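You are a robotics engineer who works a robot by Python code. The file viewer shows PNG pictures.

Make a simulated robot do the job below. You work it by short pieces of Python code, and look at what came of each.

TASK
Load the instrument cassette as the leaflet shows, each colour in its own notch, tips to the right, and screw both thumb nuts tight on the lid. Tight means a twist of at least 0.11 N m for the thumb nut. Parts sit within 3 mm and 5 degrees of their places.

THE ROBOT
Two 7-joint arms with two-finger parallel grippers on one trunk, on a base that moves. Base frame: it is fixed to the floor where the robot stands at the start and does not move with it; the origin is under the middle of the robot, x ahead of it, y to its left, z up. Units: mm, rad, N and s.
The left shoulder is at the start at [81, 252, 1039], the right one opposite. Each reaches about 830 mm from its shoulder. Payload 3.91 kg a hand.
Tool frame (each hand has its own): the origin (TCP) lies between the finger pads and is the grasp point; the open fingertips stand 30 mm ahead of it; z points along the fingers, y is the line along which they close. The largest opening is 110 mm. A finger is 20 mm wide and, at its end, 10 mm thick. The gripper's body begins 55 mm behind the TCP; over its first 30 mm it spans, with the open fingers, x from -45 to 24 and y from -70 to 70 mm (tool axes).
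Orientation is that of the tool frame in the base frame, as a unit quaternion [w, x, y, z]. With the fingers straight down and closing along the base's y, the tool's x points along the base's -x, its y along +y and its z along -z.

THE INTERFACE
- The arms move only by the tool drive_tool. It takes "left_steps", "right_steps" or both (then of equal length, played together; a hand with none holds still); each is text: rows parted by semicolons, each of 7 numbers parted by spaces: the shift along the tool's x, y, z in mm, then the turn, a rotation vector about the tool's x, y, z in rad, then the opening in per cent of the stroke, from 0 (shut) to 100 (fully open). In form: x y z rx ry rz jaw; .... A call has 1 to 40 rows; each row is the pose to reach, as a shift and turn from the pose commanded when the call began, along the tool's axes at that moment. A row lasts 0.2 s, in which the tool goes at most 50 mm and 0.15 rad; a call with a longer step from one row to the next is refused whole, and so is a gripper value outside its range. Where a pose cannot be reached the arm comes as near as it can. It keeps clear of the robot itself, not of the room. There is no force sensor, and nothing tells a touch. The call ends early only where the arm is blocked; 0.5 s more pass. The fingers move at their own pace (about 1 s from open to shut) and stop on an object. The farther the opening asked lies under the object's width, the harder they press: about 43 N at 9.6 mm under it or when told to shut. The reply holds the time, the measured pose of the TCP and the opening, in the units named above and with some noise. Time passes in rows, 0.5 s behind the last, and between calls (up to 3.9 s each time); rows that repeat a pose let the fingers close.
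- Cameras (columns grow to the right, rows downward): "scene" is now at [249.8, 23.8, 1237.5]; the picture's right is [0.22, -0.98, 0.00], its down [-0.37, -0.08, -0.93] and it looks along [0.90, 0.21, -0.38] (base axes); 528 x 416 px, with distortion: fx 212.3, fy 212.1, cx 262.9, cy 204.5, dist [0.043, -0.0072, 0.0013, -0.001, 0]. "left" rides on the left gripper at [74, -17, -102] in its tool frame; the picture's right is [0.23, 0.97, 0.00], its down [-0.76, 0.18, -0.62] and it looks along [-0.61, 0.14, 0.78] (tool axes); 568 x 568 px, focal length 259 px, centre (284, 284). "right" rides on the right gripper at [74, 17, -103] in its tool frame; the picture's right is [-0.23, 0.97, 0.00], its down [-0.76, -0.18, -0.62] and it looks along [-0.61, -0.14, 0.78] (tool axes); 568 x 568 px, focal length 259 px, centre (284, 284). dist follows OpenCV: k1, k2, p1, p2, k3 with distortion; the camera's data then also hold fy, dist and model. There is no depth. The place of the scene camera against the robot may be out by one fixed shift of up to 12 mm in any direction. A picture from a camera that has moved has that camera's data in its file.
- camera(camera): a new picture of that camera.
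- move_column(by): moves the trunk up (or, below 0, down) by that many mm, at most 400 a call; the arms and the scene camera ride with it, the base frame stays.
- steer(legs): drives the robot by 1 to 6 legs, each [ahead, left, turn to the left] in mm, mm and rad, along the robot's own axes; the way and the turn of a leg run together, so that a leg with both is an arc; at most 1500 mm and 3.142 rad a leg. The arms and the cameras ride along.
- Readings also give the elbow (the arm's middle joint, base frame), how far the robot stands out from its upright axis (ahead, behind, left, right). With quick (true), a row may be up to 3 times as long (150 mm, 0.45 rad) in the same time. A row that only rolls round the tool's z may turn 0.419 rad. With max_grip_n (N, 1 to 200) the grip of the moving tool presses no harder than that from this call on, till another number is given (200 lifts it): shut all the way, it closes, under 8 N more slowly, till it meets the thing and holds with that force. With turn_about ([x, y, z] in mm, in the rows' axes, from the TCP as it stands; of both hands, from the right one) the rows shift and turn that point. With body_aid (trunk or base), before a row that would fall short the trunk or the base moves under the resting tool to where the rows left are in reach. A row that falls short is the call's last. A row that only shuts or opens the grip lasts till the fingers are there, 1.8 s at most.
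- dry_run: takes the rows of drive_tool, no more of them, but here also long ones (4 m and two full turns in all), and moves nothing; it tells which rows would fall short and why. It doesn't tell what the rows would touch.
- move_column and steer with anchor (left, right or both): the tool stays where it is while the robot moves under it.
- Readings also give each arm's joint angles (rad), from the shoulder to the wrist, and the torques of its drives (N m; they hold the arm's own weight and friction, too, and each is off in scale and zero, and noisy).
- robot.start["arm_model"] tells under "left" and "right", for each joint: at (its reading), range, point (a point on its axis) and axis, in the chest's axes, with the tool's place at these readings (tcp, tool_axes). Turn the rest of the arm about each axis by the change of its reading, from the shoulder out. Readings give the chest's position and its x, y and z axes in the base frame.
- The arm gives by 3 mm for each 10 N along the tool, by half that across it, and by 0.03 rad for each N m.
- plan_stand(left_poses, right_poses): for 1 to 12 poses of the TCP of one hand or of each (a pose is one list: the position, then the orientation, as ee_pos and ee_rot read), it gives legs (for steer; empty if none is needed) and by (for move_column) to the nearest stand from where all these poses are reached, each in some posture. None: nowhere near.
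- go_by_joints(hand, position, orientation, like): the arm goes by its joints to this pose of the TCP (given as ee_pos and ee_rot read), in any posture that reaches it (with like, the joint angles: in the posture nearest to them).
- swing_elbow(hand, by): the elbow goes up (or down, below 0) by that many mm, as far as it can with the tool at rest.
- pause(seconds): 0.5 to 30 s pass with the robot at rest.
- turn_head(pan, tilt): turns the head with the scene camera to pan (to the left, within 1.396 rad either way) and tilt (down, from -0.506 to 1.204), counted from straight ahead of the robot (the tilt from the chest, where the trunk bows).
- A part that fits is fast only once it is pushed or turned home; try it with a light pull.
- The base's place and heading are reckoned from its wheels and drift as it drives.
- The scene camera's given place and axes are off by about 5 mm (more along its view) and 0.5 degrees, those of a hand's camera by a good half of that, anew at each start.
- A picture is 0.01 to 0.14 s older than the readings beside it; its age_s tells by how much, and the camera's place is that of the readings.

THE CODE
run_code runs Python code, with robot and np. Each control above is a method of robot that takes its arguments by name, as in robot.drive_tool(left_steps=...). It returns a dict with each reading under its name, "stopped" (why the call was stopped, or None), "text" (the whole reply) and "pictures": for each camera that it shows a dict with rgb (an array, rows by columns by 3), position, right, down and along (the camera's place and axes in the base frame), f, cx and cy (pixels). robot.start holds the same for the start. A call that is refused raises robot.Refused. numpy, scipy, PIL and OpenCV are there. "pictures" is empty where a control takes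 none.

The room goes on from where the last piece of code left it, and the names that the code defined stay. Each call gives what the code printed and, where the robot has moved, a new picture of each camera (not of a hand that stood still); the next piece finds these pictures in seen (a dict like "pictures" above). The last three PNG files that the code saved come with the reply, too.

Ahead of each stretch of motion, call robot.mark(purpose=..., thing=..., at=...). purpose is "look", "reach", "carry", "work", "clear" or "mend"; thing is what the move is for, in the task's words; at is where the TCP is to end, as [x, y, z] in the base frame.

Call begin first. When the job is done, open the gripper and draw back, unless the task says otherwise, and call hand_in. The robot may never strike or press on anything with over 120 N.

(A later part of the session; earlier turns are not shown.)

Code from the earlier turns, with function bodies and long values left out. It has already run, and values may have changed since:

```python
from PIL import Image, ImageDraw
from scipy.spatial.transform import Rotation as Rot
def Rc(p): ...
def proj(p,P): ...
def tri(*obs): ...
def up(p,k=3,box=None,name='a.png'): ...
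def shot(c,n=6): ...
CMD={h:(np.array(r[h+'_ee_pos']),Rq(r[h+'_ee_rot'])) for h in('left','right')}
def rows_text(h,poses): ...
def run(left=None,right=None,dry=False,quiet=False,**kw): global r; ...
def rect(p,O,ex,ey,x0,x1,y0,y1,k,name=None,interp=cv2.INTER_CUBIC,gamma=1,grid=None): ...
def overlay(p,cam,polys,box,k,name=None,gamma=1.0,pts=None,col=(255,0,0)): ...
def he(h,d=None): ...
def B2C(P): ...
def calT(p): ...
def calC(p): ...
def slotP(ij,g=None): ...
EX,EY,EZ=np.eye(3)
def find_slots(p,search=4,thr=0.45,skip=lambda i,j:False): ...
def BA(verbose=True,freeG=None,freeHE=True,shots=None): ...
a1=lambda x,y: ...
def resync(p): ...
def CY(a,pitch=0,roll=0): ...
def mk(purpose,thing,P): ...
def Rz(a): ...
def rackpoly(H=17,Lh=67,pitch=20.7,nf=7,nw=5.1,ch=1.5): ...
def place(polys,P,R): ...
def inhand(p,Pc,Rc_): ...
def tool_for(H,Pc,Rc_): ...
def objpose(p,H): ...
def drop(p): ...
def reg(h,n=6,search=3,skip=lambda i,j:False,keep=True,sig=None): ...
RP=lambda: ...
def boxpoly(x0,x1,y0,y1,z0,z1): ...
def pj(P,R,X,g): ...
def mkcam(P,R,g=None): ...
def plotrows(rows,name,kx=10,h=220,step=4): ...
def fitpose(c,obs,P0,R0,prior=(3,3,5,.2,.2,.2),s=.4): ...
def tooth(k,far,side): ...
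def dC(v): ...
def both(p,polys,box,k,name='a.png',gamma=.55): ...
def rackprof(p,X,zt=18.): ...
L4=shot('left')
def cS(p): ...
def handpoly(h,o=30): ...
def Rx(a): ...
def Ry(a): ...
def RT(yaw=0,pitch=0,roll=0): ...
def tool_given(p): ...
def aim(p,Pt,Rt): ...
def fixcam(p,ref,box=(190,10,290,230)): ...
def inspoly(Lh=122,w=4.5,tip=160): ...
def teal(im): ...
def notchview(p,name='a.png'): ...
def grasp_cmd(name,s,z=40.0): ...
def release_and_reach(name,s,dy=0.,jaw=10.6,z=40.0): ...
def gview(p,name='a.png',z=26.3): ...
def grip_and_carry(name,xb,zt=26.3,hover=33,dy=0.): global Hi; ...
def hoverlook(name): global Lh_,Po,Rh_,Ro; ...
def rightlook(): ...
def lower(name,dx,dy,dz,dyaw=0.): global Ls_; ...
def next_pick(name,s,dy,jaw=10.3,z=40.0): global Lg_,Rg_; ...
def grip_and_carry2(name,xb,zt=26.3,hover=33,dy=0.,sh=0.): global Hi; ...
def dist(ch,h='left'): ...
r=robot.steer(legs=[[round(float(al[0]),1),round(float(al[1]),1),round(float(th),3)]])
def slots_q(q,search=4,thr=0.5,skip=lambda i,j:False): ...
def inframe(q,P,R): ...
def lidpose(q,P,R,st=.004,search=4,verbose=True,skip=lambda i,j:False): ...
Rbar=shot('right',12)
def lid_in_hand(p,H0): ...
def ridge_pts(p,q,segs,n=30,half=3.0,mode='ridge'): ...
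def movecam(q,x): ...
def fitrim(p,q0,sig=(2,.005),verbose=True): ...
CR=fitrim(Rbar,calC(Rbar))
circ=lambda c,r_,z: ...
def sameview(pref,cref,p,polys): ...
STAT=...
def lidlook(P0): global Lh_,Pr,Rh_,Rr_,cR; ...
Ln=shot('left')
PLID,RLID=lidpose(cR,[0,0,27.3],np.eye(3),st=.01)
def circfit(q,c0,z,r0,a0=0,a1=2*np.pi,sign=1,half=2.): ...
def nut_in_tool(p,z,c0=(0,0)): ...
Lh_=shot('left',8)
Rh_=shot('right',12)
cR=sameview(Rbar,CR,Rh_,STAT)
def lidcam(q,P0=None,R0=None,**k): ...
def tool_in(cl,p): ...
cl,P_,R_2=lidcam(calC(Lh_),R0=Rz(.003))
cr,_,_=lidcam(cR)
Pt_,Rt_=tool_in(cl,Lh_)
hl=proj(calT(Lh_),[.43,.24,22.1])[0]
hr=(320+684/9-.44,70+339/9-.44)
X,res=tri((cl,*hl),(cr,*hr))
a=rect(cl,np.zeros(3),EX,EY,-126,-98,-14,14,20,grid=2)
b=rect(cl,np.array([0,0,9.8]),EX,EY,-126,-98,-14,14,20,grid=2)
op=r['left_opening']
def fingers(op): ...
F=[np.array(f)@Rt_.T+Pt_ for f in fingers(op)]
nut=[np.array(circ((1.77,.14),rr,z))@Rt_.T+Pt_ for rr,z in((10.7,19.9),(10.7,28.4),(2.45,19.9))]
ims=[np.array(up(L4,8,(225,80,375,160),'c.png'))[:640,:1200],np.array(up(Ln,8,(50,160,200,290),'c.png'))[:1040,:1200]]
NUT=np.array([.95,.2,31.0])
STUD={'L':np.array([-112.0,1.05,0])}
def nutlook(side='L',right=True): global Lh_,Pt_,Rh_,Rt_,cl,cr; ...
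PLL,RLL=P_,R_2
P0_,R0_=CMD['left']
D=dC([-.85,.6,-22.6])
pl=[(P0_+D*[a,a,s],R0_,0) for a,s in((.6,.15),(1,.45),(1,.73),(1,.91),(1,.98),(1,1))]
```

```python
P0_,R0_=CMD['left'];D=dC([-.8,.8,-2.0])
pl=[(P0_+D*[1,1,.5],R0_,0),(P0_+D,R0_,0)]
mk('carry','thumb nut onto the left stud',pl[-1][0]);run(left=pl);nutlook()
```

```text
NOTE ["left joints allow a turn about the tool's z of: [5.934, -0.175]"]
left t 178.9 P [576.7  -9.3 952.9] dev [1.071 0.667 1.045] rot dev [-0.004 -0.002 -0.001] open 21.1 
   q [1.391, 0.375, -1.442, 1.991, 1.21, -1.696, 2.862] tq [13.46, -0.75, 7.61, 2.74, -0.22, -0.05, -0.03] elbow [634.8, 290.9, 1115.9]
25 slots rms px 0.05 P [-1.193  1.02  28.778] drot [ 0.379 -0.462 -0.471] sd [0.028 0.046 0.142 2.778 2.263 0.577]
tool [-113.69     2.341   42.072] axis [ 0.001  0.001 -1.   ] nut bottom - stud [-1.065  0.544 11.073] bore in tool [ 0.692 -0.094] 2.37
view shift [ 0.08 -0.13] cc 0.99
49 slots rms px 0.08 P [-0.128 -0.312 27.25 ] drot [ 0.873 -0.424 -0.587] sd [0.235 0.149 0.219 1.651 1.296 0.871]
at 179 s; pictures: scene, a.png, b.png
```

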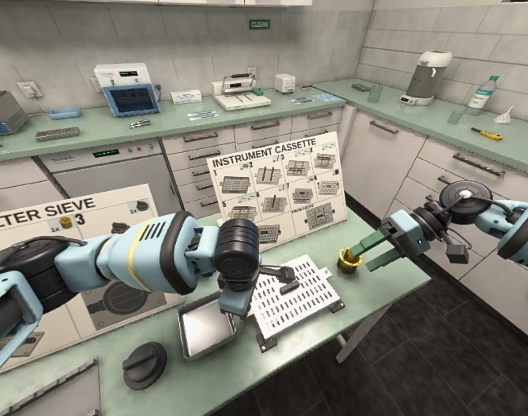

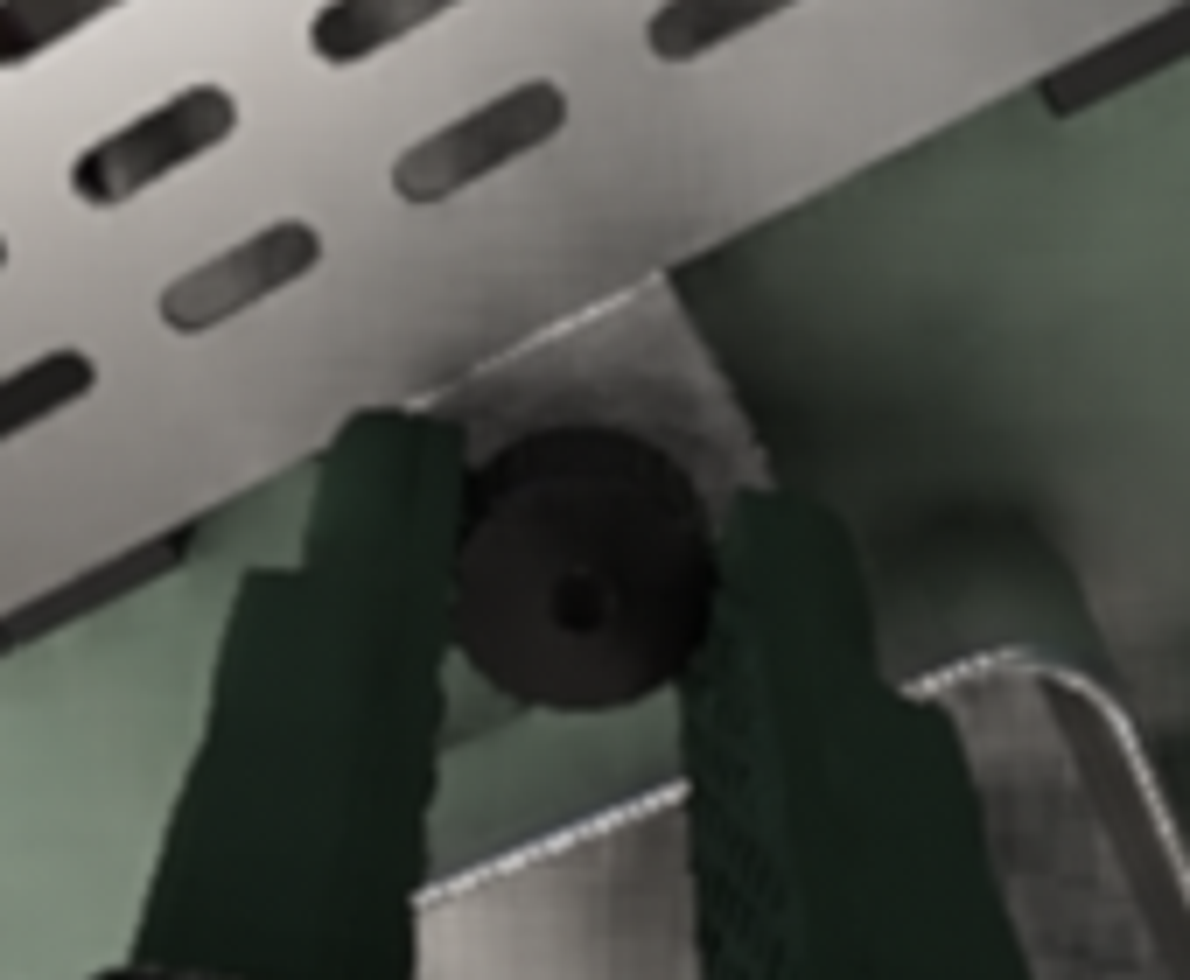

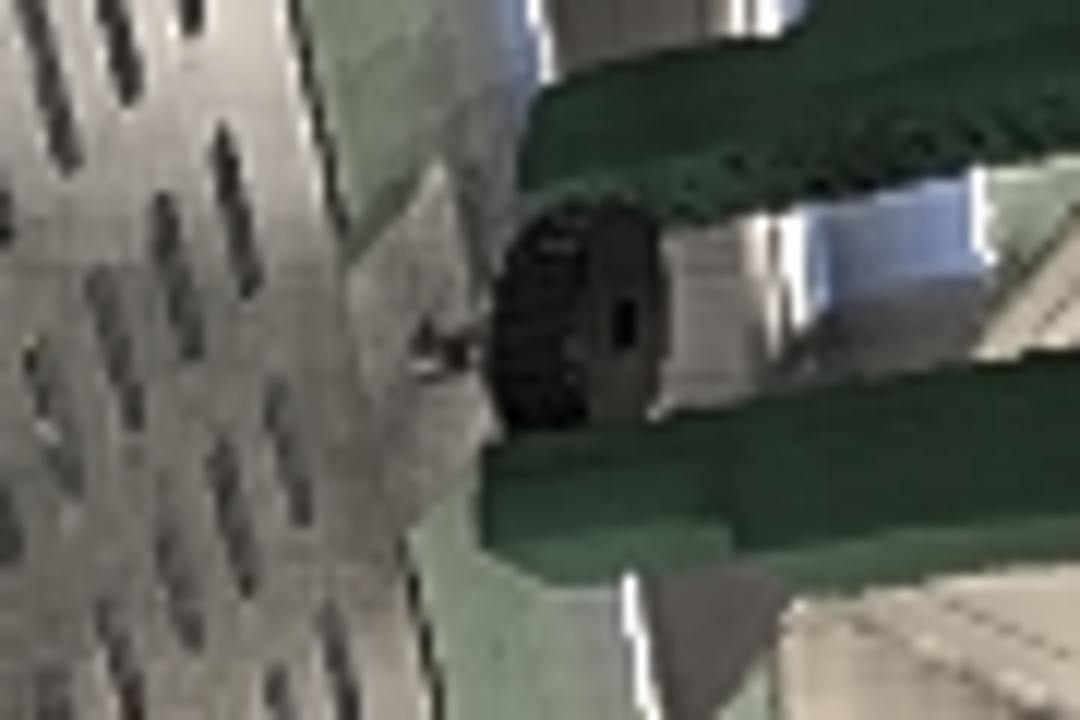

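```python
P0_,R0_=CMD['left'];D=dC([.6,-.35,-4.2])
pl=[(P0_+D*[1,1,s],R0_,0) for s in(.15,.5,.8,1)]
mk('carry','thumb nut onto the left stud',pl[-1][0]);run(left=pl);nutlook()
```

```text
NOTE ["left joints allow a turn about the tool's z of: [5.934, -0.175]"]
left t 180.2 P [576.5 -11.5 947.3] dev [ 1.123 -0.886 -0.355] rot dev [-0.001 -0.003 -0.001] open 21.1 
   q [1.396, 0.372, -1.461, 1.981, 1.21, -1.679, 2.862] tq [14.56, -0.03, 8.34, 2.56, -0.54, 0.24, 0.02] elbow [632.8, 287.6, 1111.8]
25 slots rms px 0.05 P [-0.705  1.268 28.078] drot [ 0.348 -1.01   0.866] sd [0.027 0.046 0.138 2.707 2.197 0.569]
tool [-112.54     2.033   38.087] axis [-0.001  0.001 -1.   ] nut bottom - stud [-0.005  0.24   7.085] bore in tool [ 0.728 -0.072] 2.41
view shift [ 0.2  -0.15] cc 0.99
50 slots rms px 0.1 P [ 0.018 -0.409 27.152] drot [ 1.004 -0.532 -0.005] sd [0.236 0.148 0.22  1.652 1.298 0.866]
at 180 s; pictures: scene, left, a.png, b.png
```

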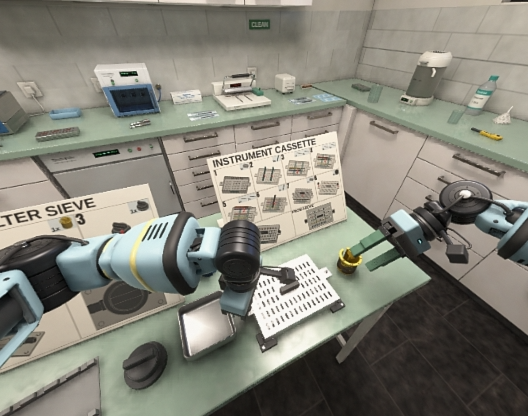

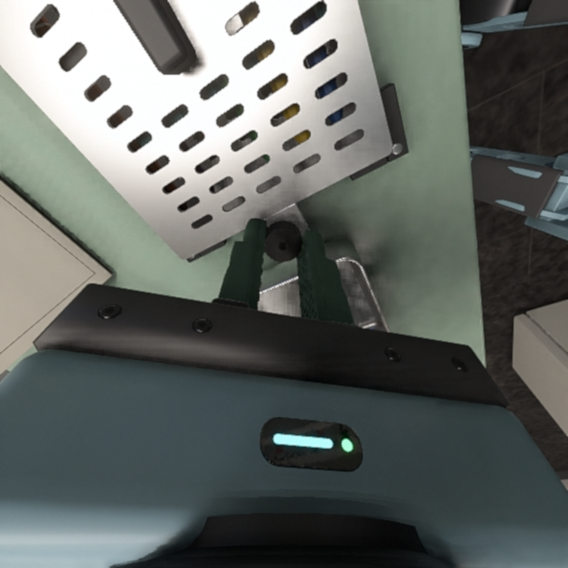

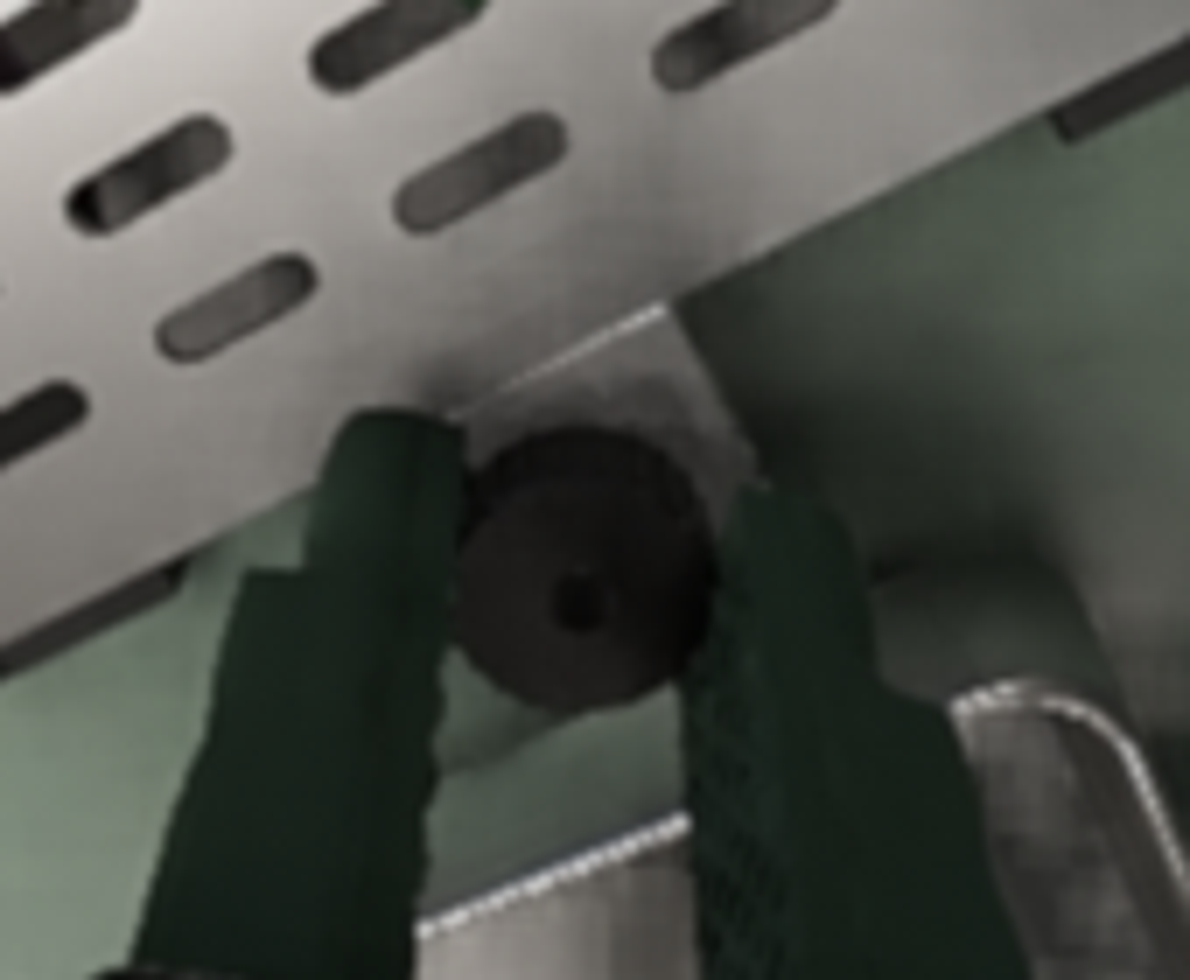

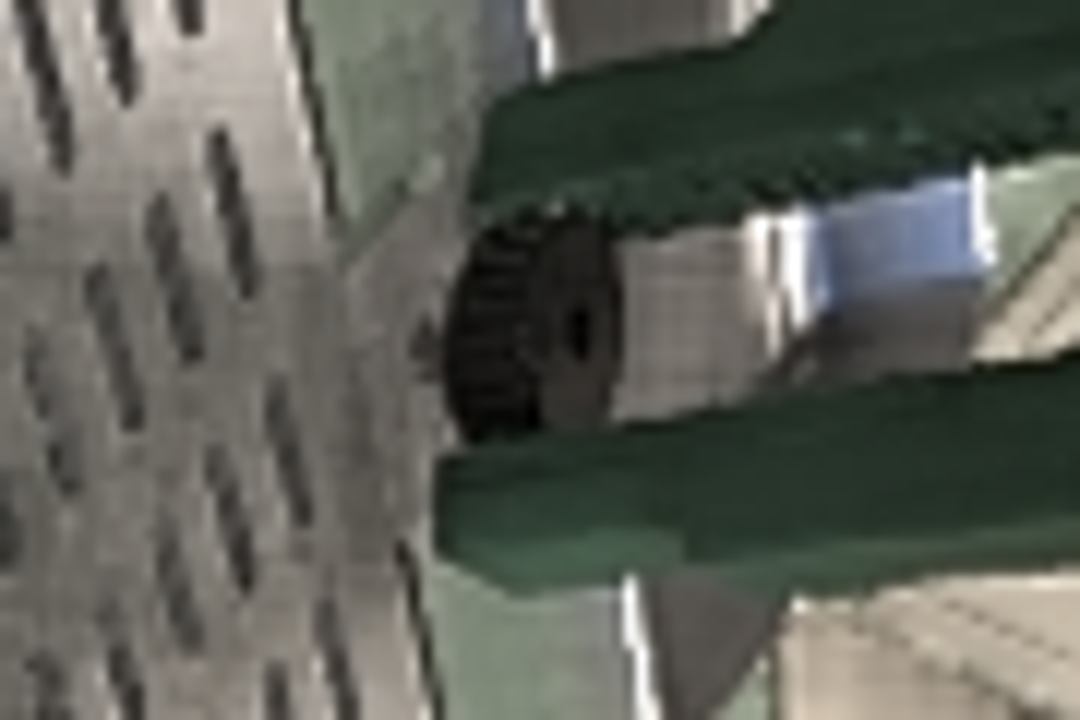

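```python
P0_,R0_=CMD['left'];D=dC([0,0,-4.0])
pl=[(P0_+D*s,R0_,0) for s in(.4,.75,1)]
mk('carry','thumb nut onto the left stud',pl[-1][0]);run(left=pl);nutlook()
```

```text
NOTE ["left joints allow a turn about the tool's z of: [5.934, -0.349]"]
left t 180.8 P [576.2 -10.1 946.3] dev [0.823 0.514 2.645] rot dev [-0.002 -0.001 -0.001] open 21.1 
   q [1.393, 0.374, -1.463, 1.981, 1.204, -1.676, 2.862] tq [13.08, -0.01, 6.95, 2.69, -0.35, 0.08, 0.04] elbow [636.1, 291.7, 1114.2]
25 slots rms px 0.05 P [-1.853  0.289 28.234] drot [ 0.101 -0.422  0.508] sd [0.027 0.045 0.135 2.702 2.152 0.565]
tool [-112.88     1.812   36.475] axis [-0.  0. -1.] nut bottom - stud [-0.301 -0.007  5.475] bore in tool [ 0.896 -0.029] 2.53
view shift [ 0.11 -0.31] cc 0.98
48 slots rms px 0.1 P [-0.009 -0.402 27.122] drot [ 0.532 -0.689  0.125] sd [0.235 0.149 0.22  1.66  1.3   0.872]
at 181 s; pictures: scene, a.png, b.png
```

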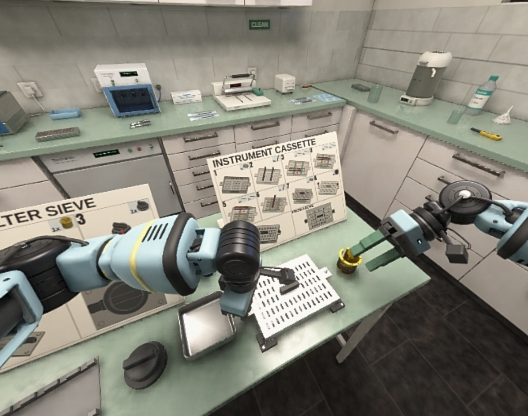

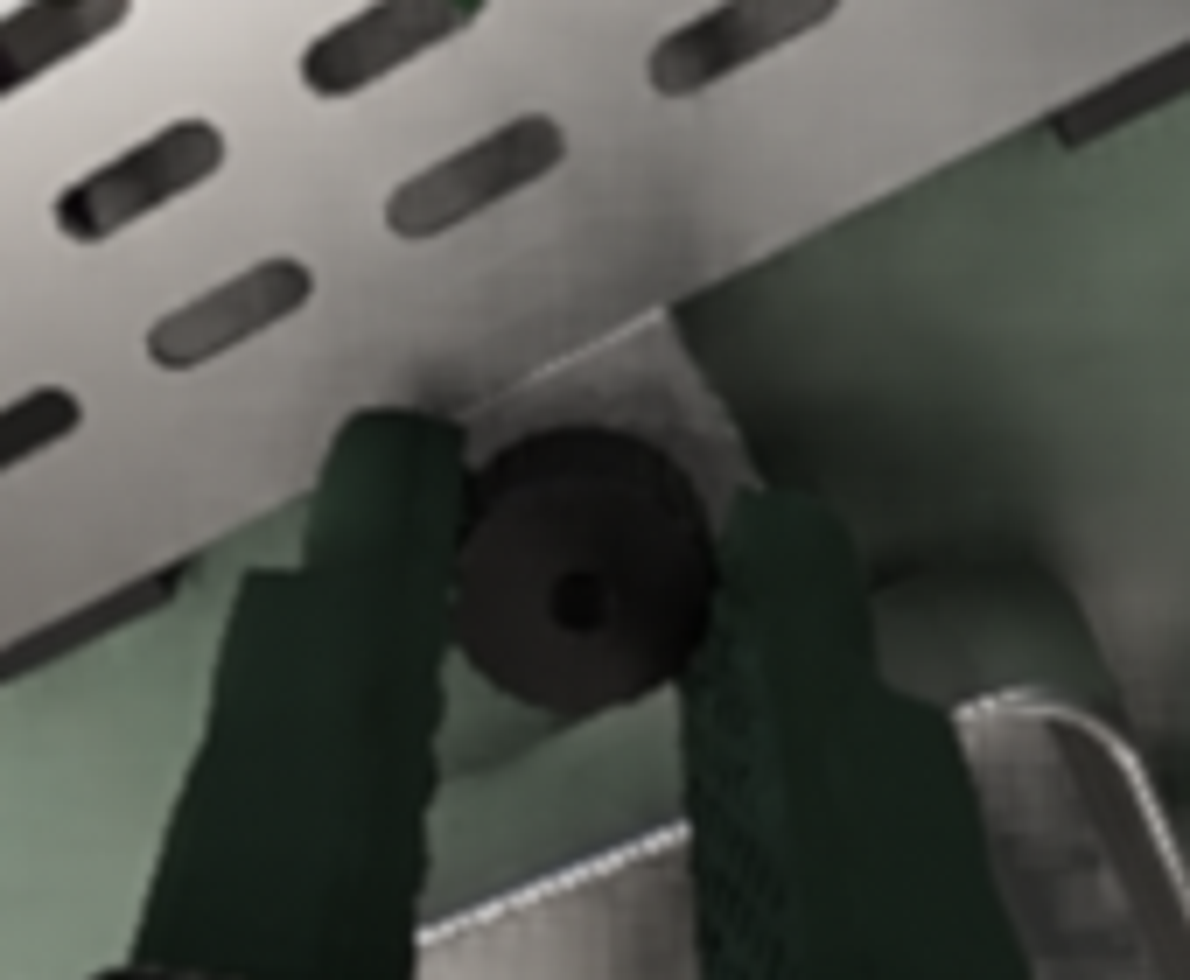

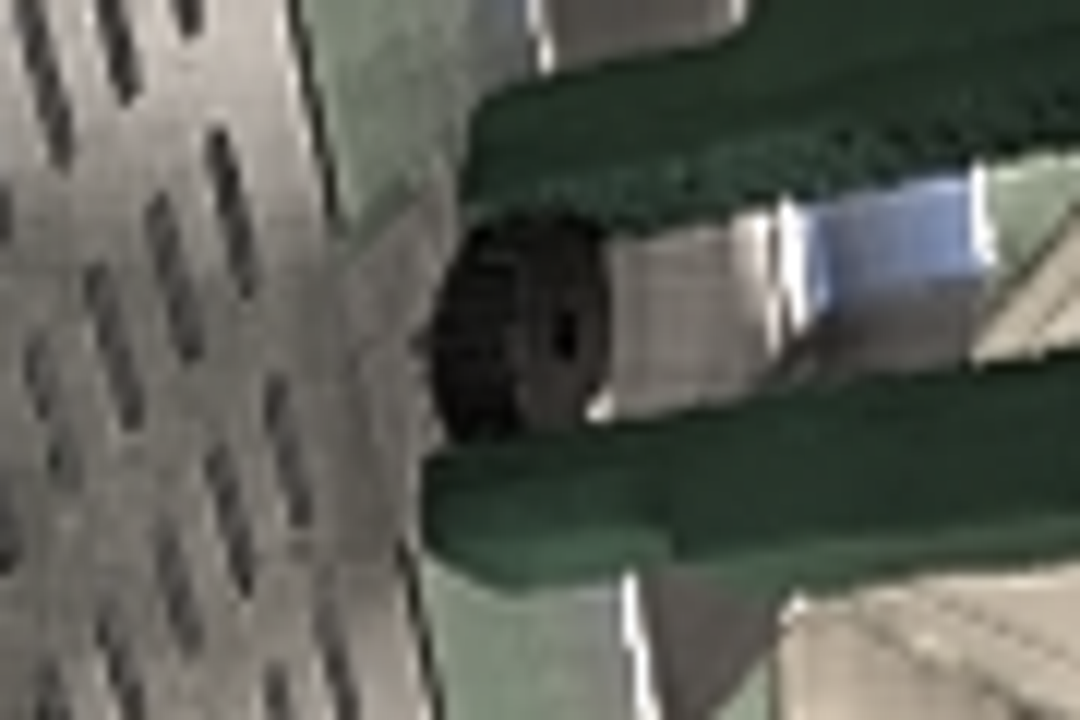

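```python
def twist_rows(ang,dz,step=.3,piv=None,jaw=0):
    P0_,R0_=CMD['left'];piv=np.array([NUT[0],NUT[1],0]) if piv is None else piv;c=P0_+R0_@piv
    n=max(1,int(np.ceil(abs(ang)/step)));out=[]
    for i in range(1,n+1):
        R=Rz(-ang*i/n)@R0_;out.append((c-R@piv+[0,0,dz*i/n],R,jaw))
    return out
pl=twist_rows(1.6,0)
print(robot.dry_run(left_steps=rows_text('left',pl))['text'])
mk('work','thumb nut on the left stud',pl[-1][0])
try:
    run(left=pl,max_grip_n=15);nutlook()
except robot.Refused as e:print('refused',e)
```

```text
every row is in reach
NOTE ["left joints allow a turn about the tool's z of: [4.363, -1.92]"]
left t 182.4 P [576.9 -11.9 944.7] dev [1.523 0.107 1.045] rot dev [-0.002 -0.001 -0.   ] open 21.0 
   q [1.532, 0.374, -1.613, 1.976, 1.286, -1.538, 1.307] tq [12.23, -0.39, 5.4, 2.58, 0.1, 0.13, -0.04] elbow [649.5, 287.7, 1155.3]
29 slots rms px 0.1 P [-1.078  0.145 27.349] drot [-1.804  1.774 -0.386] sd [0.144 0.046 0.157 2.257 1.345 0.692]
tool [-111.133    1.915   36.287] axis [ 0.003  0.004 -1.   ] nut bottom - stud [0.178 0.414 5.282] bore in tool [0.897 0.048] 2.66
view shift [-0.28 -0.28] cc 0.97
51 slots rms px 0.09 P [ 0.042 -0.461 27.457] drot [-0.314 -0.915 -0.403] sd [0.237 0.15  0.221 1.643 1.3   0.873]
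at 182 s; pictures: scene, left, a.png, b.png
```

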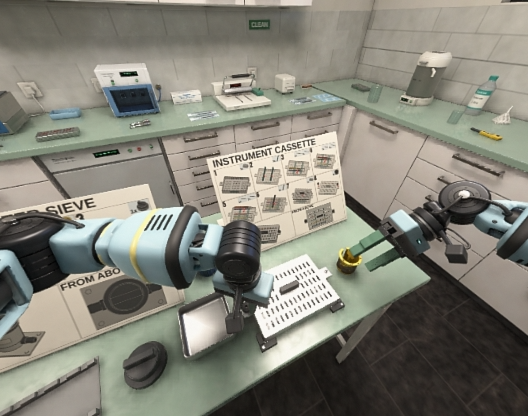

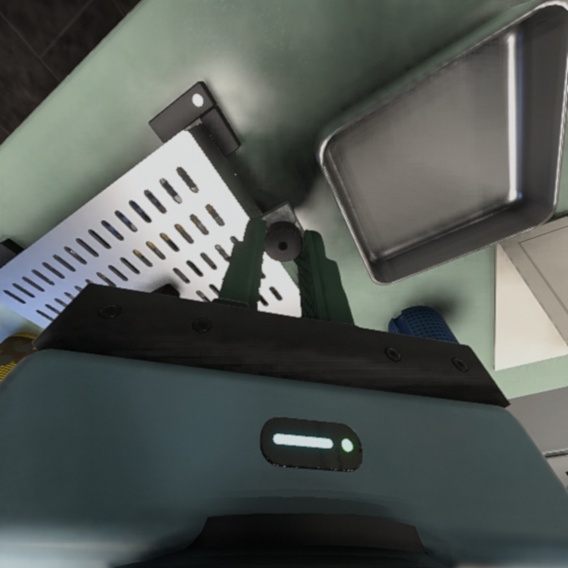

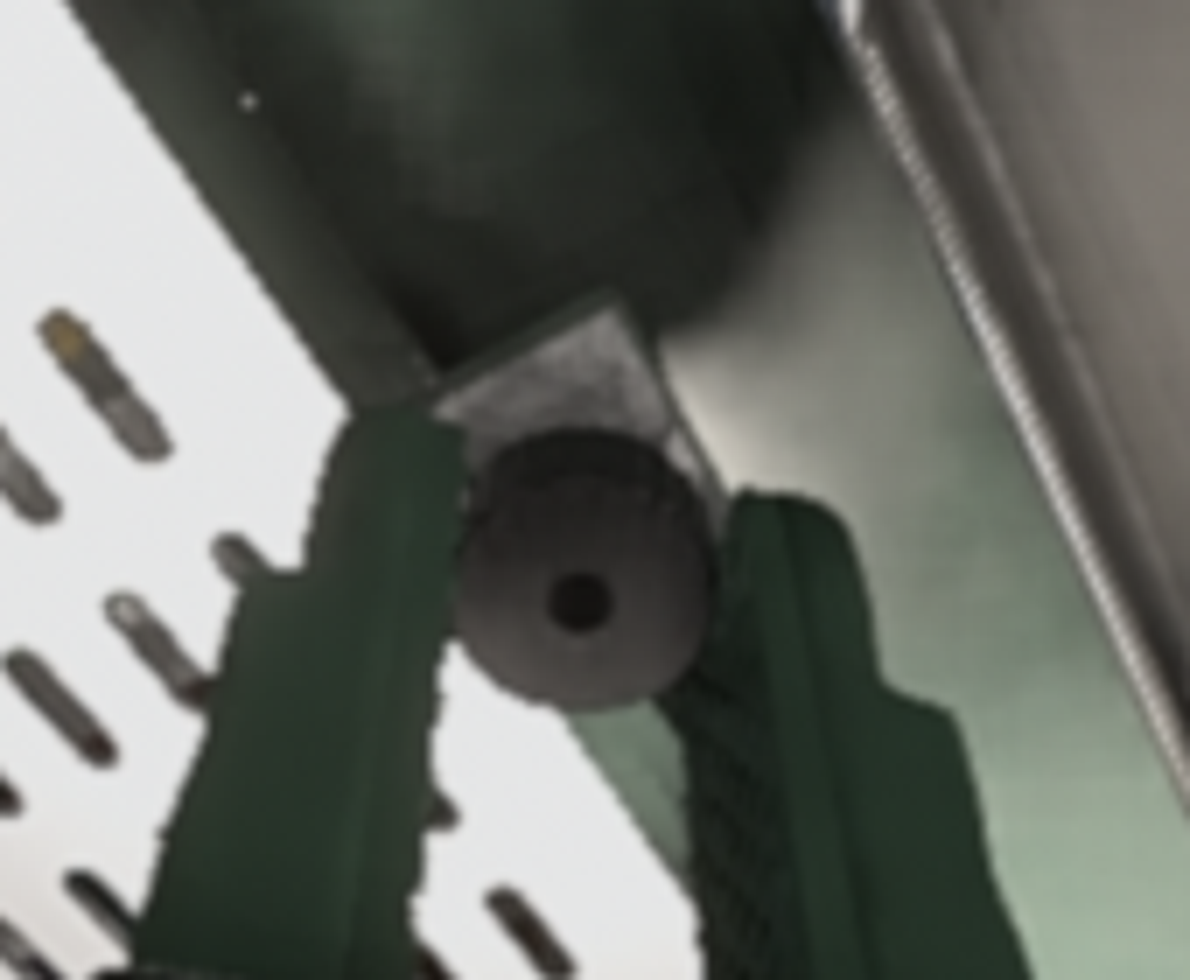

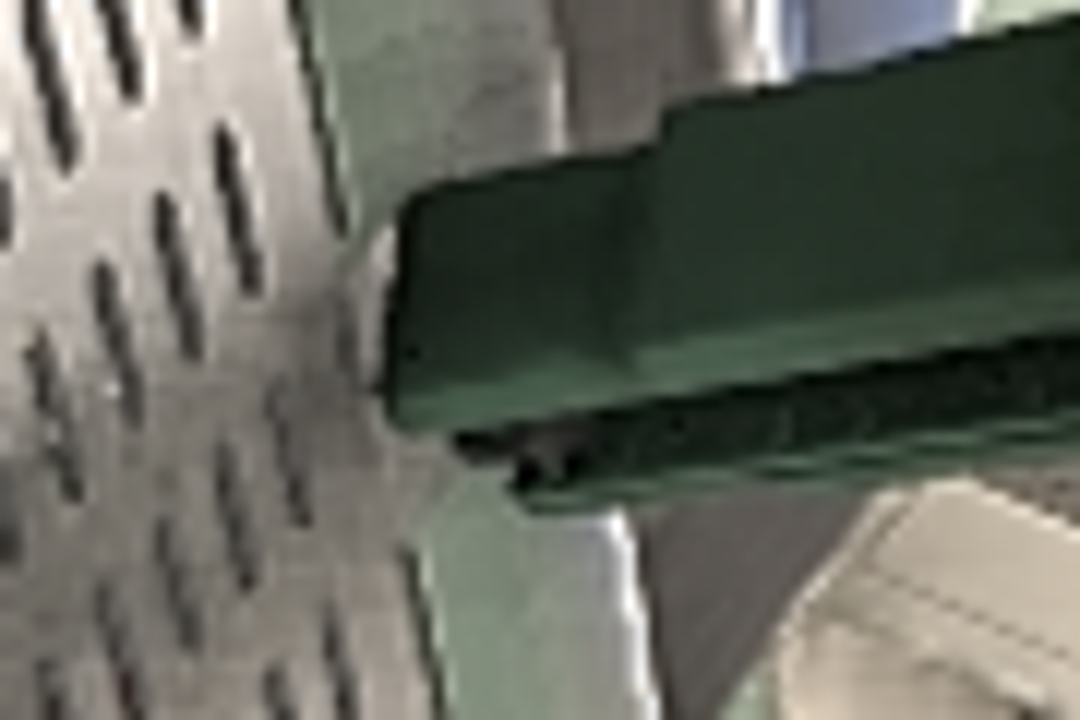

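```python
pl=twist_rows(2.1,-.2)
mk('work','thumb nut on the left stud',pl[-1][0]);run(left=pl);nutlook()
```

```text
NOTE ["left joints allow a turn about the tool's z of: [2.269, -4.014]"]
left t 184.5 P [574.7 -11.9 946.1] dev [ 0.942 -0.357  2.645] rot dev [-0.003 -0.003 -0.001] open 21.0 
   q [1.676, 0.358, -1.763, 1.983, 1.367, -1.4, -0.752] tq [13.05, 1.08, 6.08, 1.31, -0.41, -0.18, -0.03] elbow [656.8, 280.1, 1189.7]
34 slots rms px 0.1 P [-1.393  0.11  27.557] drot [ 1.081  4.85  -1.441] sd [0.137 0.057 0.143 1.747 1.188 0.633]
tool [-111.749   -0.292   35.937] axis [ 0.007  0.001 -1.   ] nut bottom - stud [ 0.383 -0.355  4.938] bore in tool [ 0.931 -0.083] 2.44
view shift [-0.13 -0.38] cc 0.97
49 slots rms px 0.1 P [-0.095 -0.406 27.133] drot [-0.215 -0.978 -0.194] sd [0.237 0.151 0.221 1.654 1.316 0.876]
at 184 s; pictures: scene, left, a.png, b.png
```

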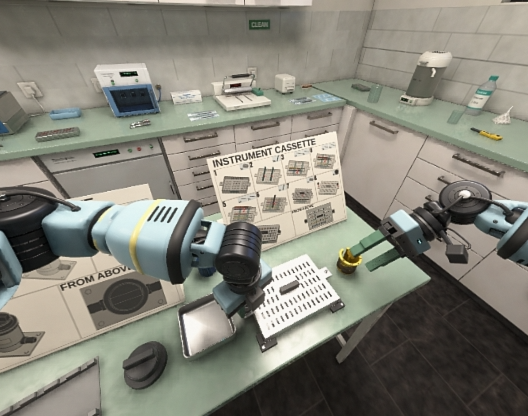

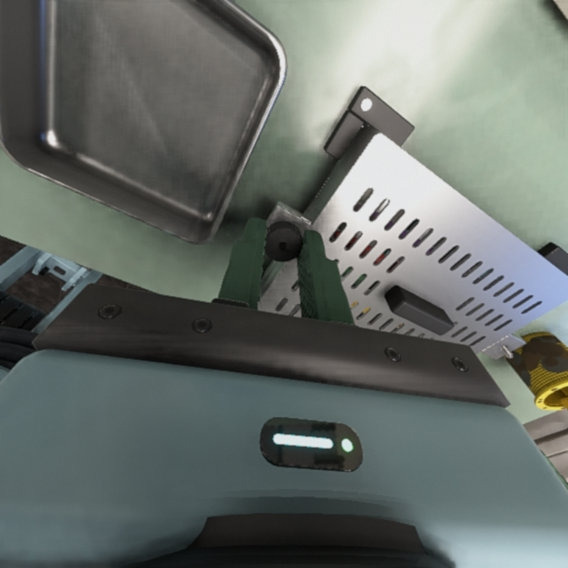

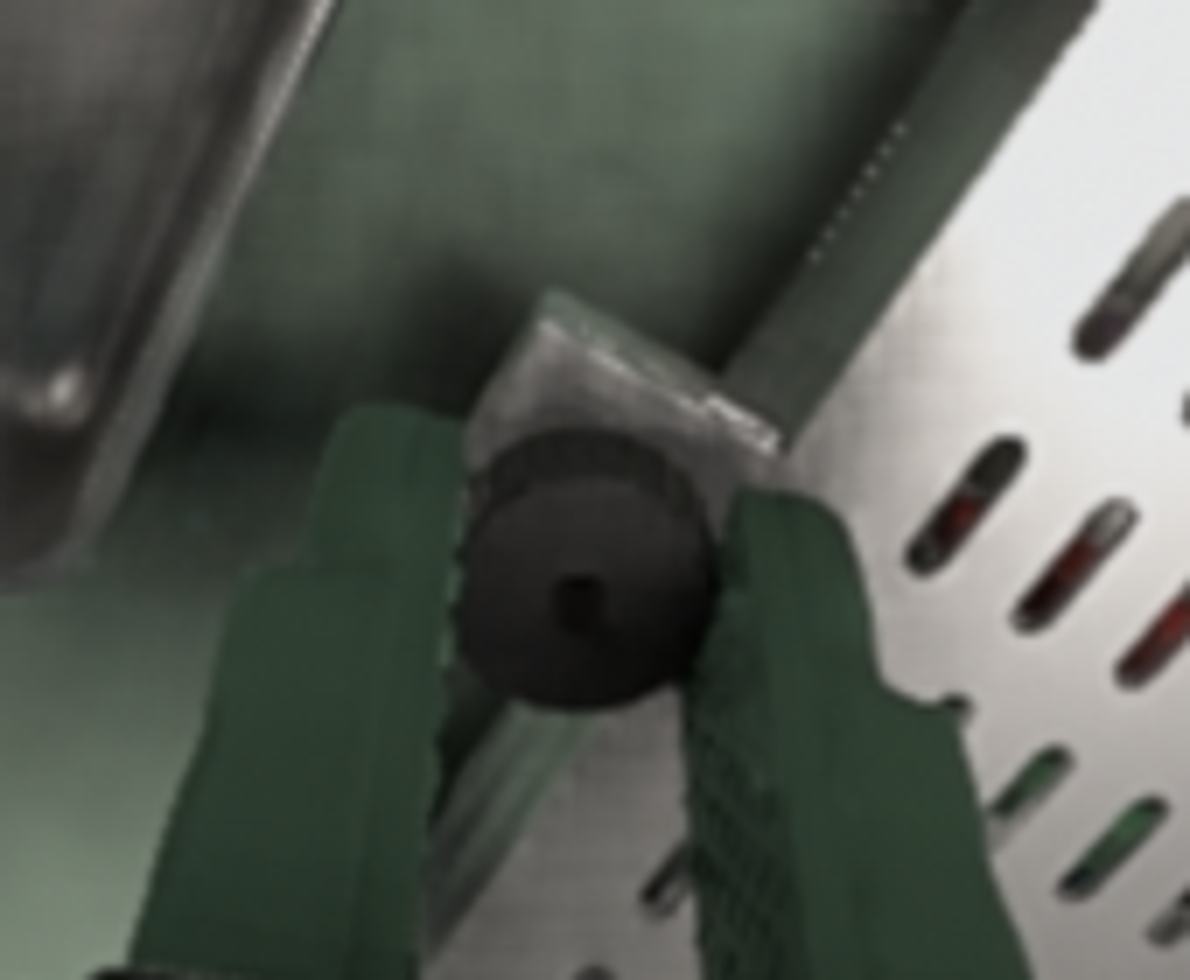

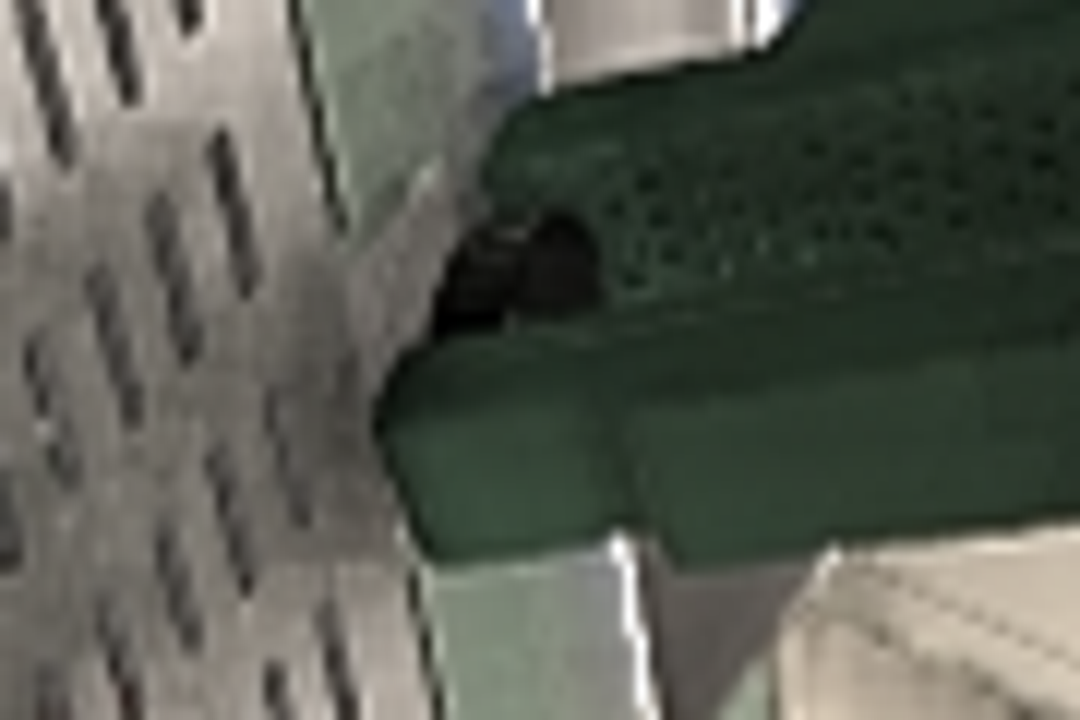

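```python
pl=twist_rows(2.1,-.15)
print(robot.dry_run(left_steps=rows_text('left',pl))['text'])
mk('work','thumb nut on the left stud',pl[-1][0]);run(left=pl);nutlook()
```

```text
every row is in reach
NOTE ["left joints allow a turn about the tool's z of: [0.175, -6.109]"]
left t 186.4 P [575.8 -10.9 944.8] dev [ 0.824 -0.52   1.495] rot dev [0.003 0.003 0.002] open 21.0 
   q [1.791, 0.333, -1.883, 1.979, 1.438, -1.286, -2.838] tq [14.46, 0.18, 7.08, 0.73, -0.54, 0.35, 0.01] elbow [656.7, 272.1, 1225.8]
23 slots rms px 0.07 P [-1.974  0.554 27.656] drot [ 1.08  -0.544 -3.287] sd [0.028 0.06  0.199 2.654 3.108 0.696]
tool [-112.972    1.313   35.577] axis [-0.004 -0.004 -1.   ] nut bottom - stud [-0.232 -0.27   4.575] bore in tool [0.733 0.205] 2.57
view shift [-0.05 -0.61] cc 0.97
50 slots rms px 0.09 P [-0.187 -0.434 27.131] drot [-0.111  0.07   0.596] sd [0.235 0.147 0.218 1.635 1.292 0.866]
at 186 s; pictures: scene, left, a.png, b.png
```

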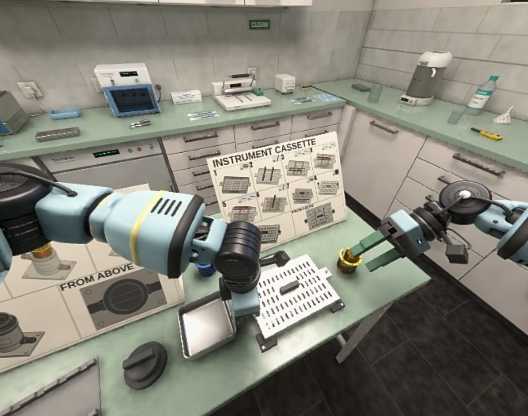

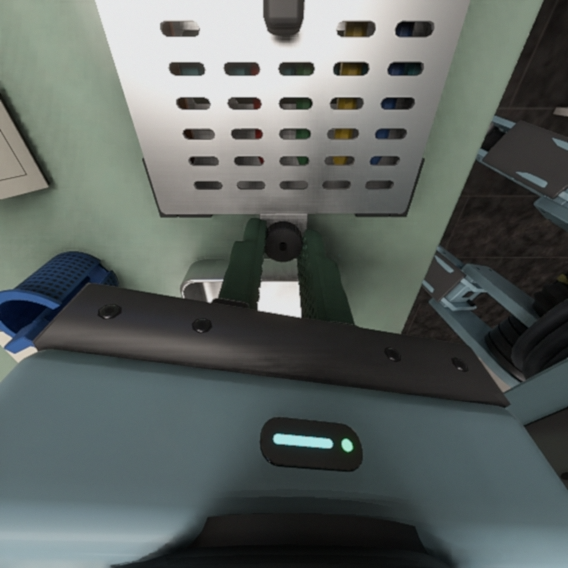

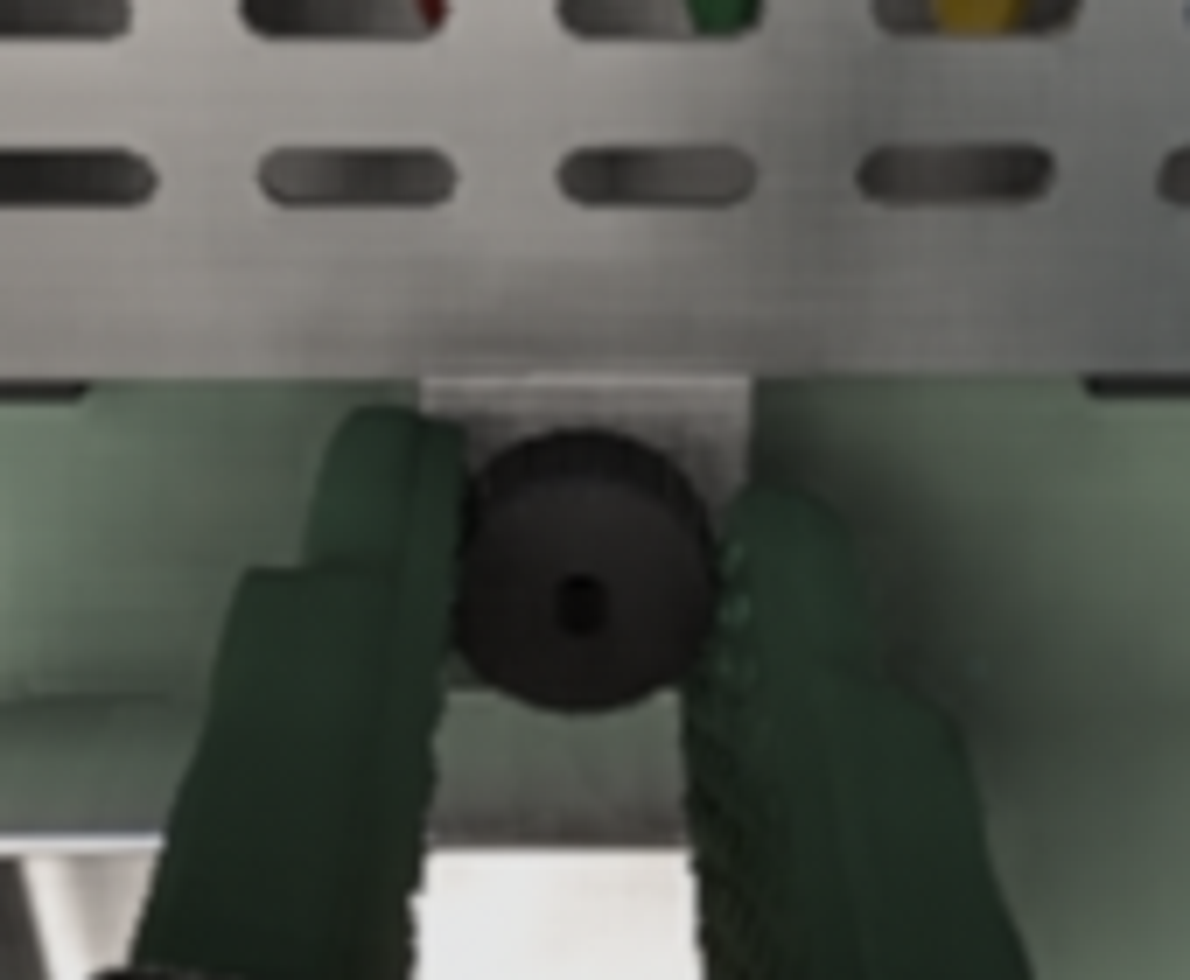

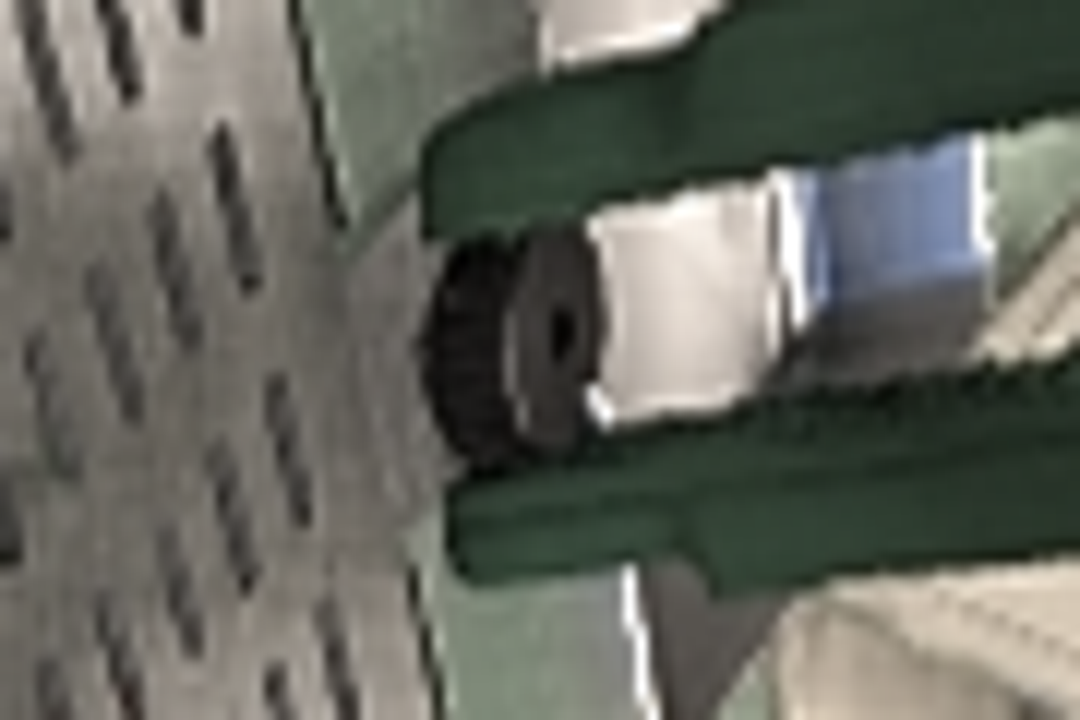

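```python
def cycle(c_start,ang=5.7,back=5.7,dz=-.7,thing='thumb nut on the left stud',jaw=27,grip=15):
    P0_,R0_=CMD['left'];rows=[(P0_,R0_,jaw)]
    n=15;s=np.cumsum(np.r_[.6,np.ones(n-3),.8,.45]);s/=s[-1]
    assert np.diff(np.r_[0,s]).max()*back<.419
    for a in s:rows.append((P0_+(c_start-P0_)*min(1,a*3),Rz(back*a)@R0_,jaw))
    R1=rows[-1][1];rows.append((c_start,R1,0))
    m=int(np.ceil(ang/.36));s=np.cumsum(np.r_[.6,np.ones(m-1),.6]);s/=s[-1]
    for a in s:rows.append((c_start+[0,0,dz*a],Rz(-ang*a)@R1,0))
    return rows
P0_,R0_=CMD['left'];CAX=P0_+R0_@[NUT[0],NUT[1],0];print(B2C(CAX))
rows=cycle(CAX+[0,0,.8]);print(len(rows))
tx=rows_text('left',rows); print(tx[:400])
print(robot.dry_run(left_steps=tx)['text'])
```

```text
[-113.768    0.723   61.85 ]
34
0.00 0.00 0.00 0.00000 0.00000 0.00000 27.0; 0.12 0.03 -0.10 0.00000 0.00000 -0.24693 27.0; 0.33 0.07 -0.28 0.00000 0.00000 -0.65848 27.0; 0.54 0.11 -0.45 0.00000 0.00000 -1.07004 27.0; 0.74 0.16 -0.62 0.00000 0.00000 -1.48159 27.0; 0.95 0.20 -0.80 -0.00000 -0.00000 -1.89314 27.0; 0.95 0.20 -0.80 -0.00000 -0.00000 -2.30469 27.0; 0.95 0.20 -0.80 -0.00000 -0.00000 -2.71625 27.0; 0.95 0.20 -0.80 -0.0
left hand would fall short: row 10, 11, 12, 13, 14, 15, 16, 17, 18, 19, 20, 21, 22, 23, 24, 25 (row 10: joint 7 at its end (1 is at the shoulder); short by 0.0 mm and 2.548 rad; another posture of the arm reaches the last pose; with body_aid the robot looks for a place from which the rows are in reach)
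at 186 s; pictures: scene
```

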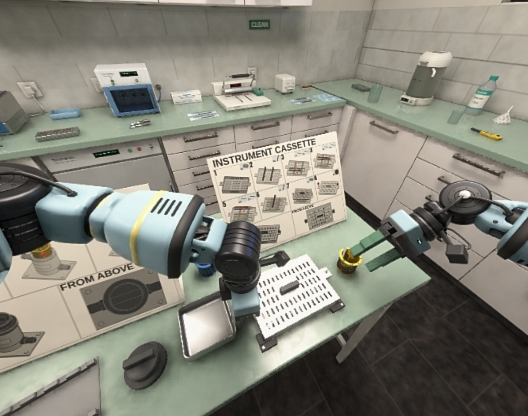

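```python
def rows_text(h,poses):
    P0,R0=CMD[h];out=[];prev=np.zeros(3)
    for P,R,j in poses:
        d=R0.T@(P-P0);rv=Rot.from_matrix(R0.T@R).as_rotvec();n=np.linalg.norm(rv)
        if n>1e-6:
            cand=[rv/n*(n+2*np.pi*k) for k in(0,-1,1)];rv=min(cand,key=lambda c:np.linalg.norm(c-prev))
        prev=rv
        out.append(' '.join(f'{x:.2f}' for x in d)+' '+' '.join(f'{x:.5f}' for x in rv)+f' {j:.1f}')
    return '; '.join(out)
tx=rows_text('left',rows);print(tx);print(robot.dry_run(left_steps=tx)['text'])
```

```text
0.00 0.00 0.00 0.00000 0.00000 0.00000 27.0; 0.12 0.03 -0.10 0.00000 0.00000 -0.24693 27.0; 0.33 0.07 -0.28 0.00000 0.00000 -0.65848 27.0; 0.54 0.11 -0.45 0.00000 0.00000 -1.07004 27.0; 0.74 0.16 -0.62 0.00000 0.00000 -1.48159 27.0; 0.95 0.20 -0.80 -0.00000 -0.00000 -1.89314 27.0; 0.95 0.20 -0.80 -0.00000 -0.00000 -2.30469 27.0; 0.95 0.20 -0.80 -0.00000 -0.00000 -2.71625 27.0; 0.95 0.20 -0.80 -0.00000 -0.00000 -3.12780 27.0; 0.95 0.20 -0.80 -0.00000 -0.00000 -3.53935 27.0; 0.95 0.20 -0.80 -0.00000 -0.00000 -3.95090 27.0; 0.95 0.20 -0.80 -0.00000 -0.00000 -4.36245 27.0; 0.95 0.20 -0.80 -0.00000 -0.00000 -4.77401 27.0; 0.95 0.20 -0.80 -0.00000 -0.00000 -5.18556 27.0; 0.95 0.20 -0.80 -0.00000 -0.00000 -5.51480 27.0; 0.95 0.20 -0.80 -0.00000 -0.00000 -5.70000 27.0; 0.95 0.20 -0.80 -0.00000 -0.00000 -5.70000 0.0; 0.95 0.20 -0.77 -0.00000 -0.00000 -5.48889 0.0; 0.95 0.20 -0.73 -0.00000 -0.00000 -5.13704 0.0; 0.95 0.20 -0.69 -0.00000 -0.00000 -4.78519 0.0; 0.95 0.20 -0.64 -0.00000 -0.00000 -4.43333 0.0; 0.95 0.20 -0.60 -0.00000 -0.00000 -4.08148 0.0; 0.95 0.20 -0.56 -0.00000 -0.00000 -3.72963 0.0; 0.95 0.20 -0.51 -0.00000 -0.00000 -3.37778 0.0; 0.95 0.20 -0.47 -0.00000 -0.00000 -3.02593 0.0; 0.95 0.20 -0.43 -0.00000 -0.00000 -2.67407 0.0; 0.95 0.20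 -0.39 -0.00000 -0.00000 -2.32222 0.0; 0.95 0.20 -0.34 -0.00000 -0.00000 -1.97037 0.0; 0.95 0.20 -0.30 -0.00000 -0.00000 -1.61852 0.0; 0.95 0.20 -0.26 0.00000 0.00000 -1.26667 0.0; 0.95 0.20 -0.21 0.00000 0.00000 -0.91481 0.0; 0.95 0.20 -0.17 0.00000 0.00000 -0.56296 0.0; 0.95 0.20 -0.13 0.00000 0.00000 -0.21111 0.0; 0.95 0.20 -0.10 0.00000 0.00000 0.00000 0.0
every row is in reach
at 186 s; pictures: scene
```

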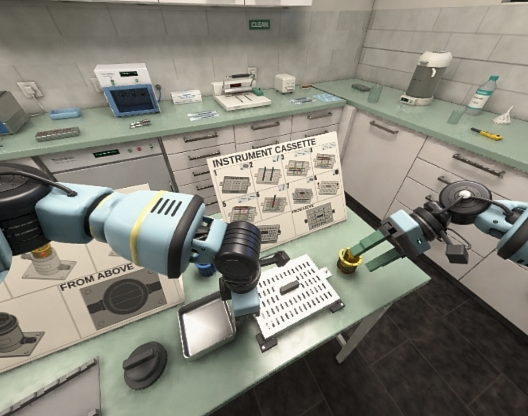

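```python
def nutheight(cl,side='L',z0=14.):
    """height of the nut's top above the lid, from the bore seen in the left camera, taking the nut to sit on the stud"""
    out=[]
    z=z0
    for it in range(4):
        c,rr,sd=circfit(cl,STUD[side],z,2.45,half=1.8 if it==0 else 1.2)
        v=STUD[side][:2]-cl['position'][:2];L=np.linalg.norm(v);v/=L;e=(c-STUD[side][:2])
        z+=(e@v)*(cl['position'][2]-z)/L
    return round(z,2),round(float(e[0]*v[1]-e[1]*v[0]),2),round(rr,2)
print('before',nutheight(cl))
mk('work','thumb nut on the left stud',rows[15][0]);run(left=rows[:16]);NUT0=NUT.copy();NUT=np.array([0,0,31.]);nutlook();print('nut top',nutheight(cl))
```

```text
before (np.float64(15.07), -0.18, np.float64(2.56))
NOTE ["left joints allow a turn about the tool's z of: [5.76, -0.349]"]
left t 190.3 P [576.2 -12.7 944.3] dev [ 1.5   -1.389  0.195] rot dev [-0.    -0.004 -0.001] open 30.0 
   q [1.398, 0.37, -1.478, 1.976, 1.204, -1.663, 2.766] tq [14.23, -0.18, 7.78, 2.99, -0.04, 0.06, -0.01] elbow [636.2, 289.0, 1118.1]
25 slots rms px 0.05 P [-1.47   1.107 28.328] drot [ 0.788 -0.471  0.005] sd [0.027 0.046 0.139 2.644 2.11  0.578]
tool [-111.48     1.106   34.276] axis [-0.001  0.002 -1.   ] nut bottom - stud [0.5   0.129 3.276] bore in tool [-1.382  0.676] 2.61
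view shift [-0.   -0.07] cc 0.99
48 slots rms px 0.1 P [ 0.013 -0.434 27.398] drot [ 1.097 -0.783 -0.402] sd [0.234 0.148 0.218 1.639 1.297 0.875]
nut top (np.float64(14.98), 0.02, np.float64(2.57))
at 190 s; pictures: scene, left, a.png, b.png
```

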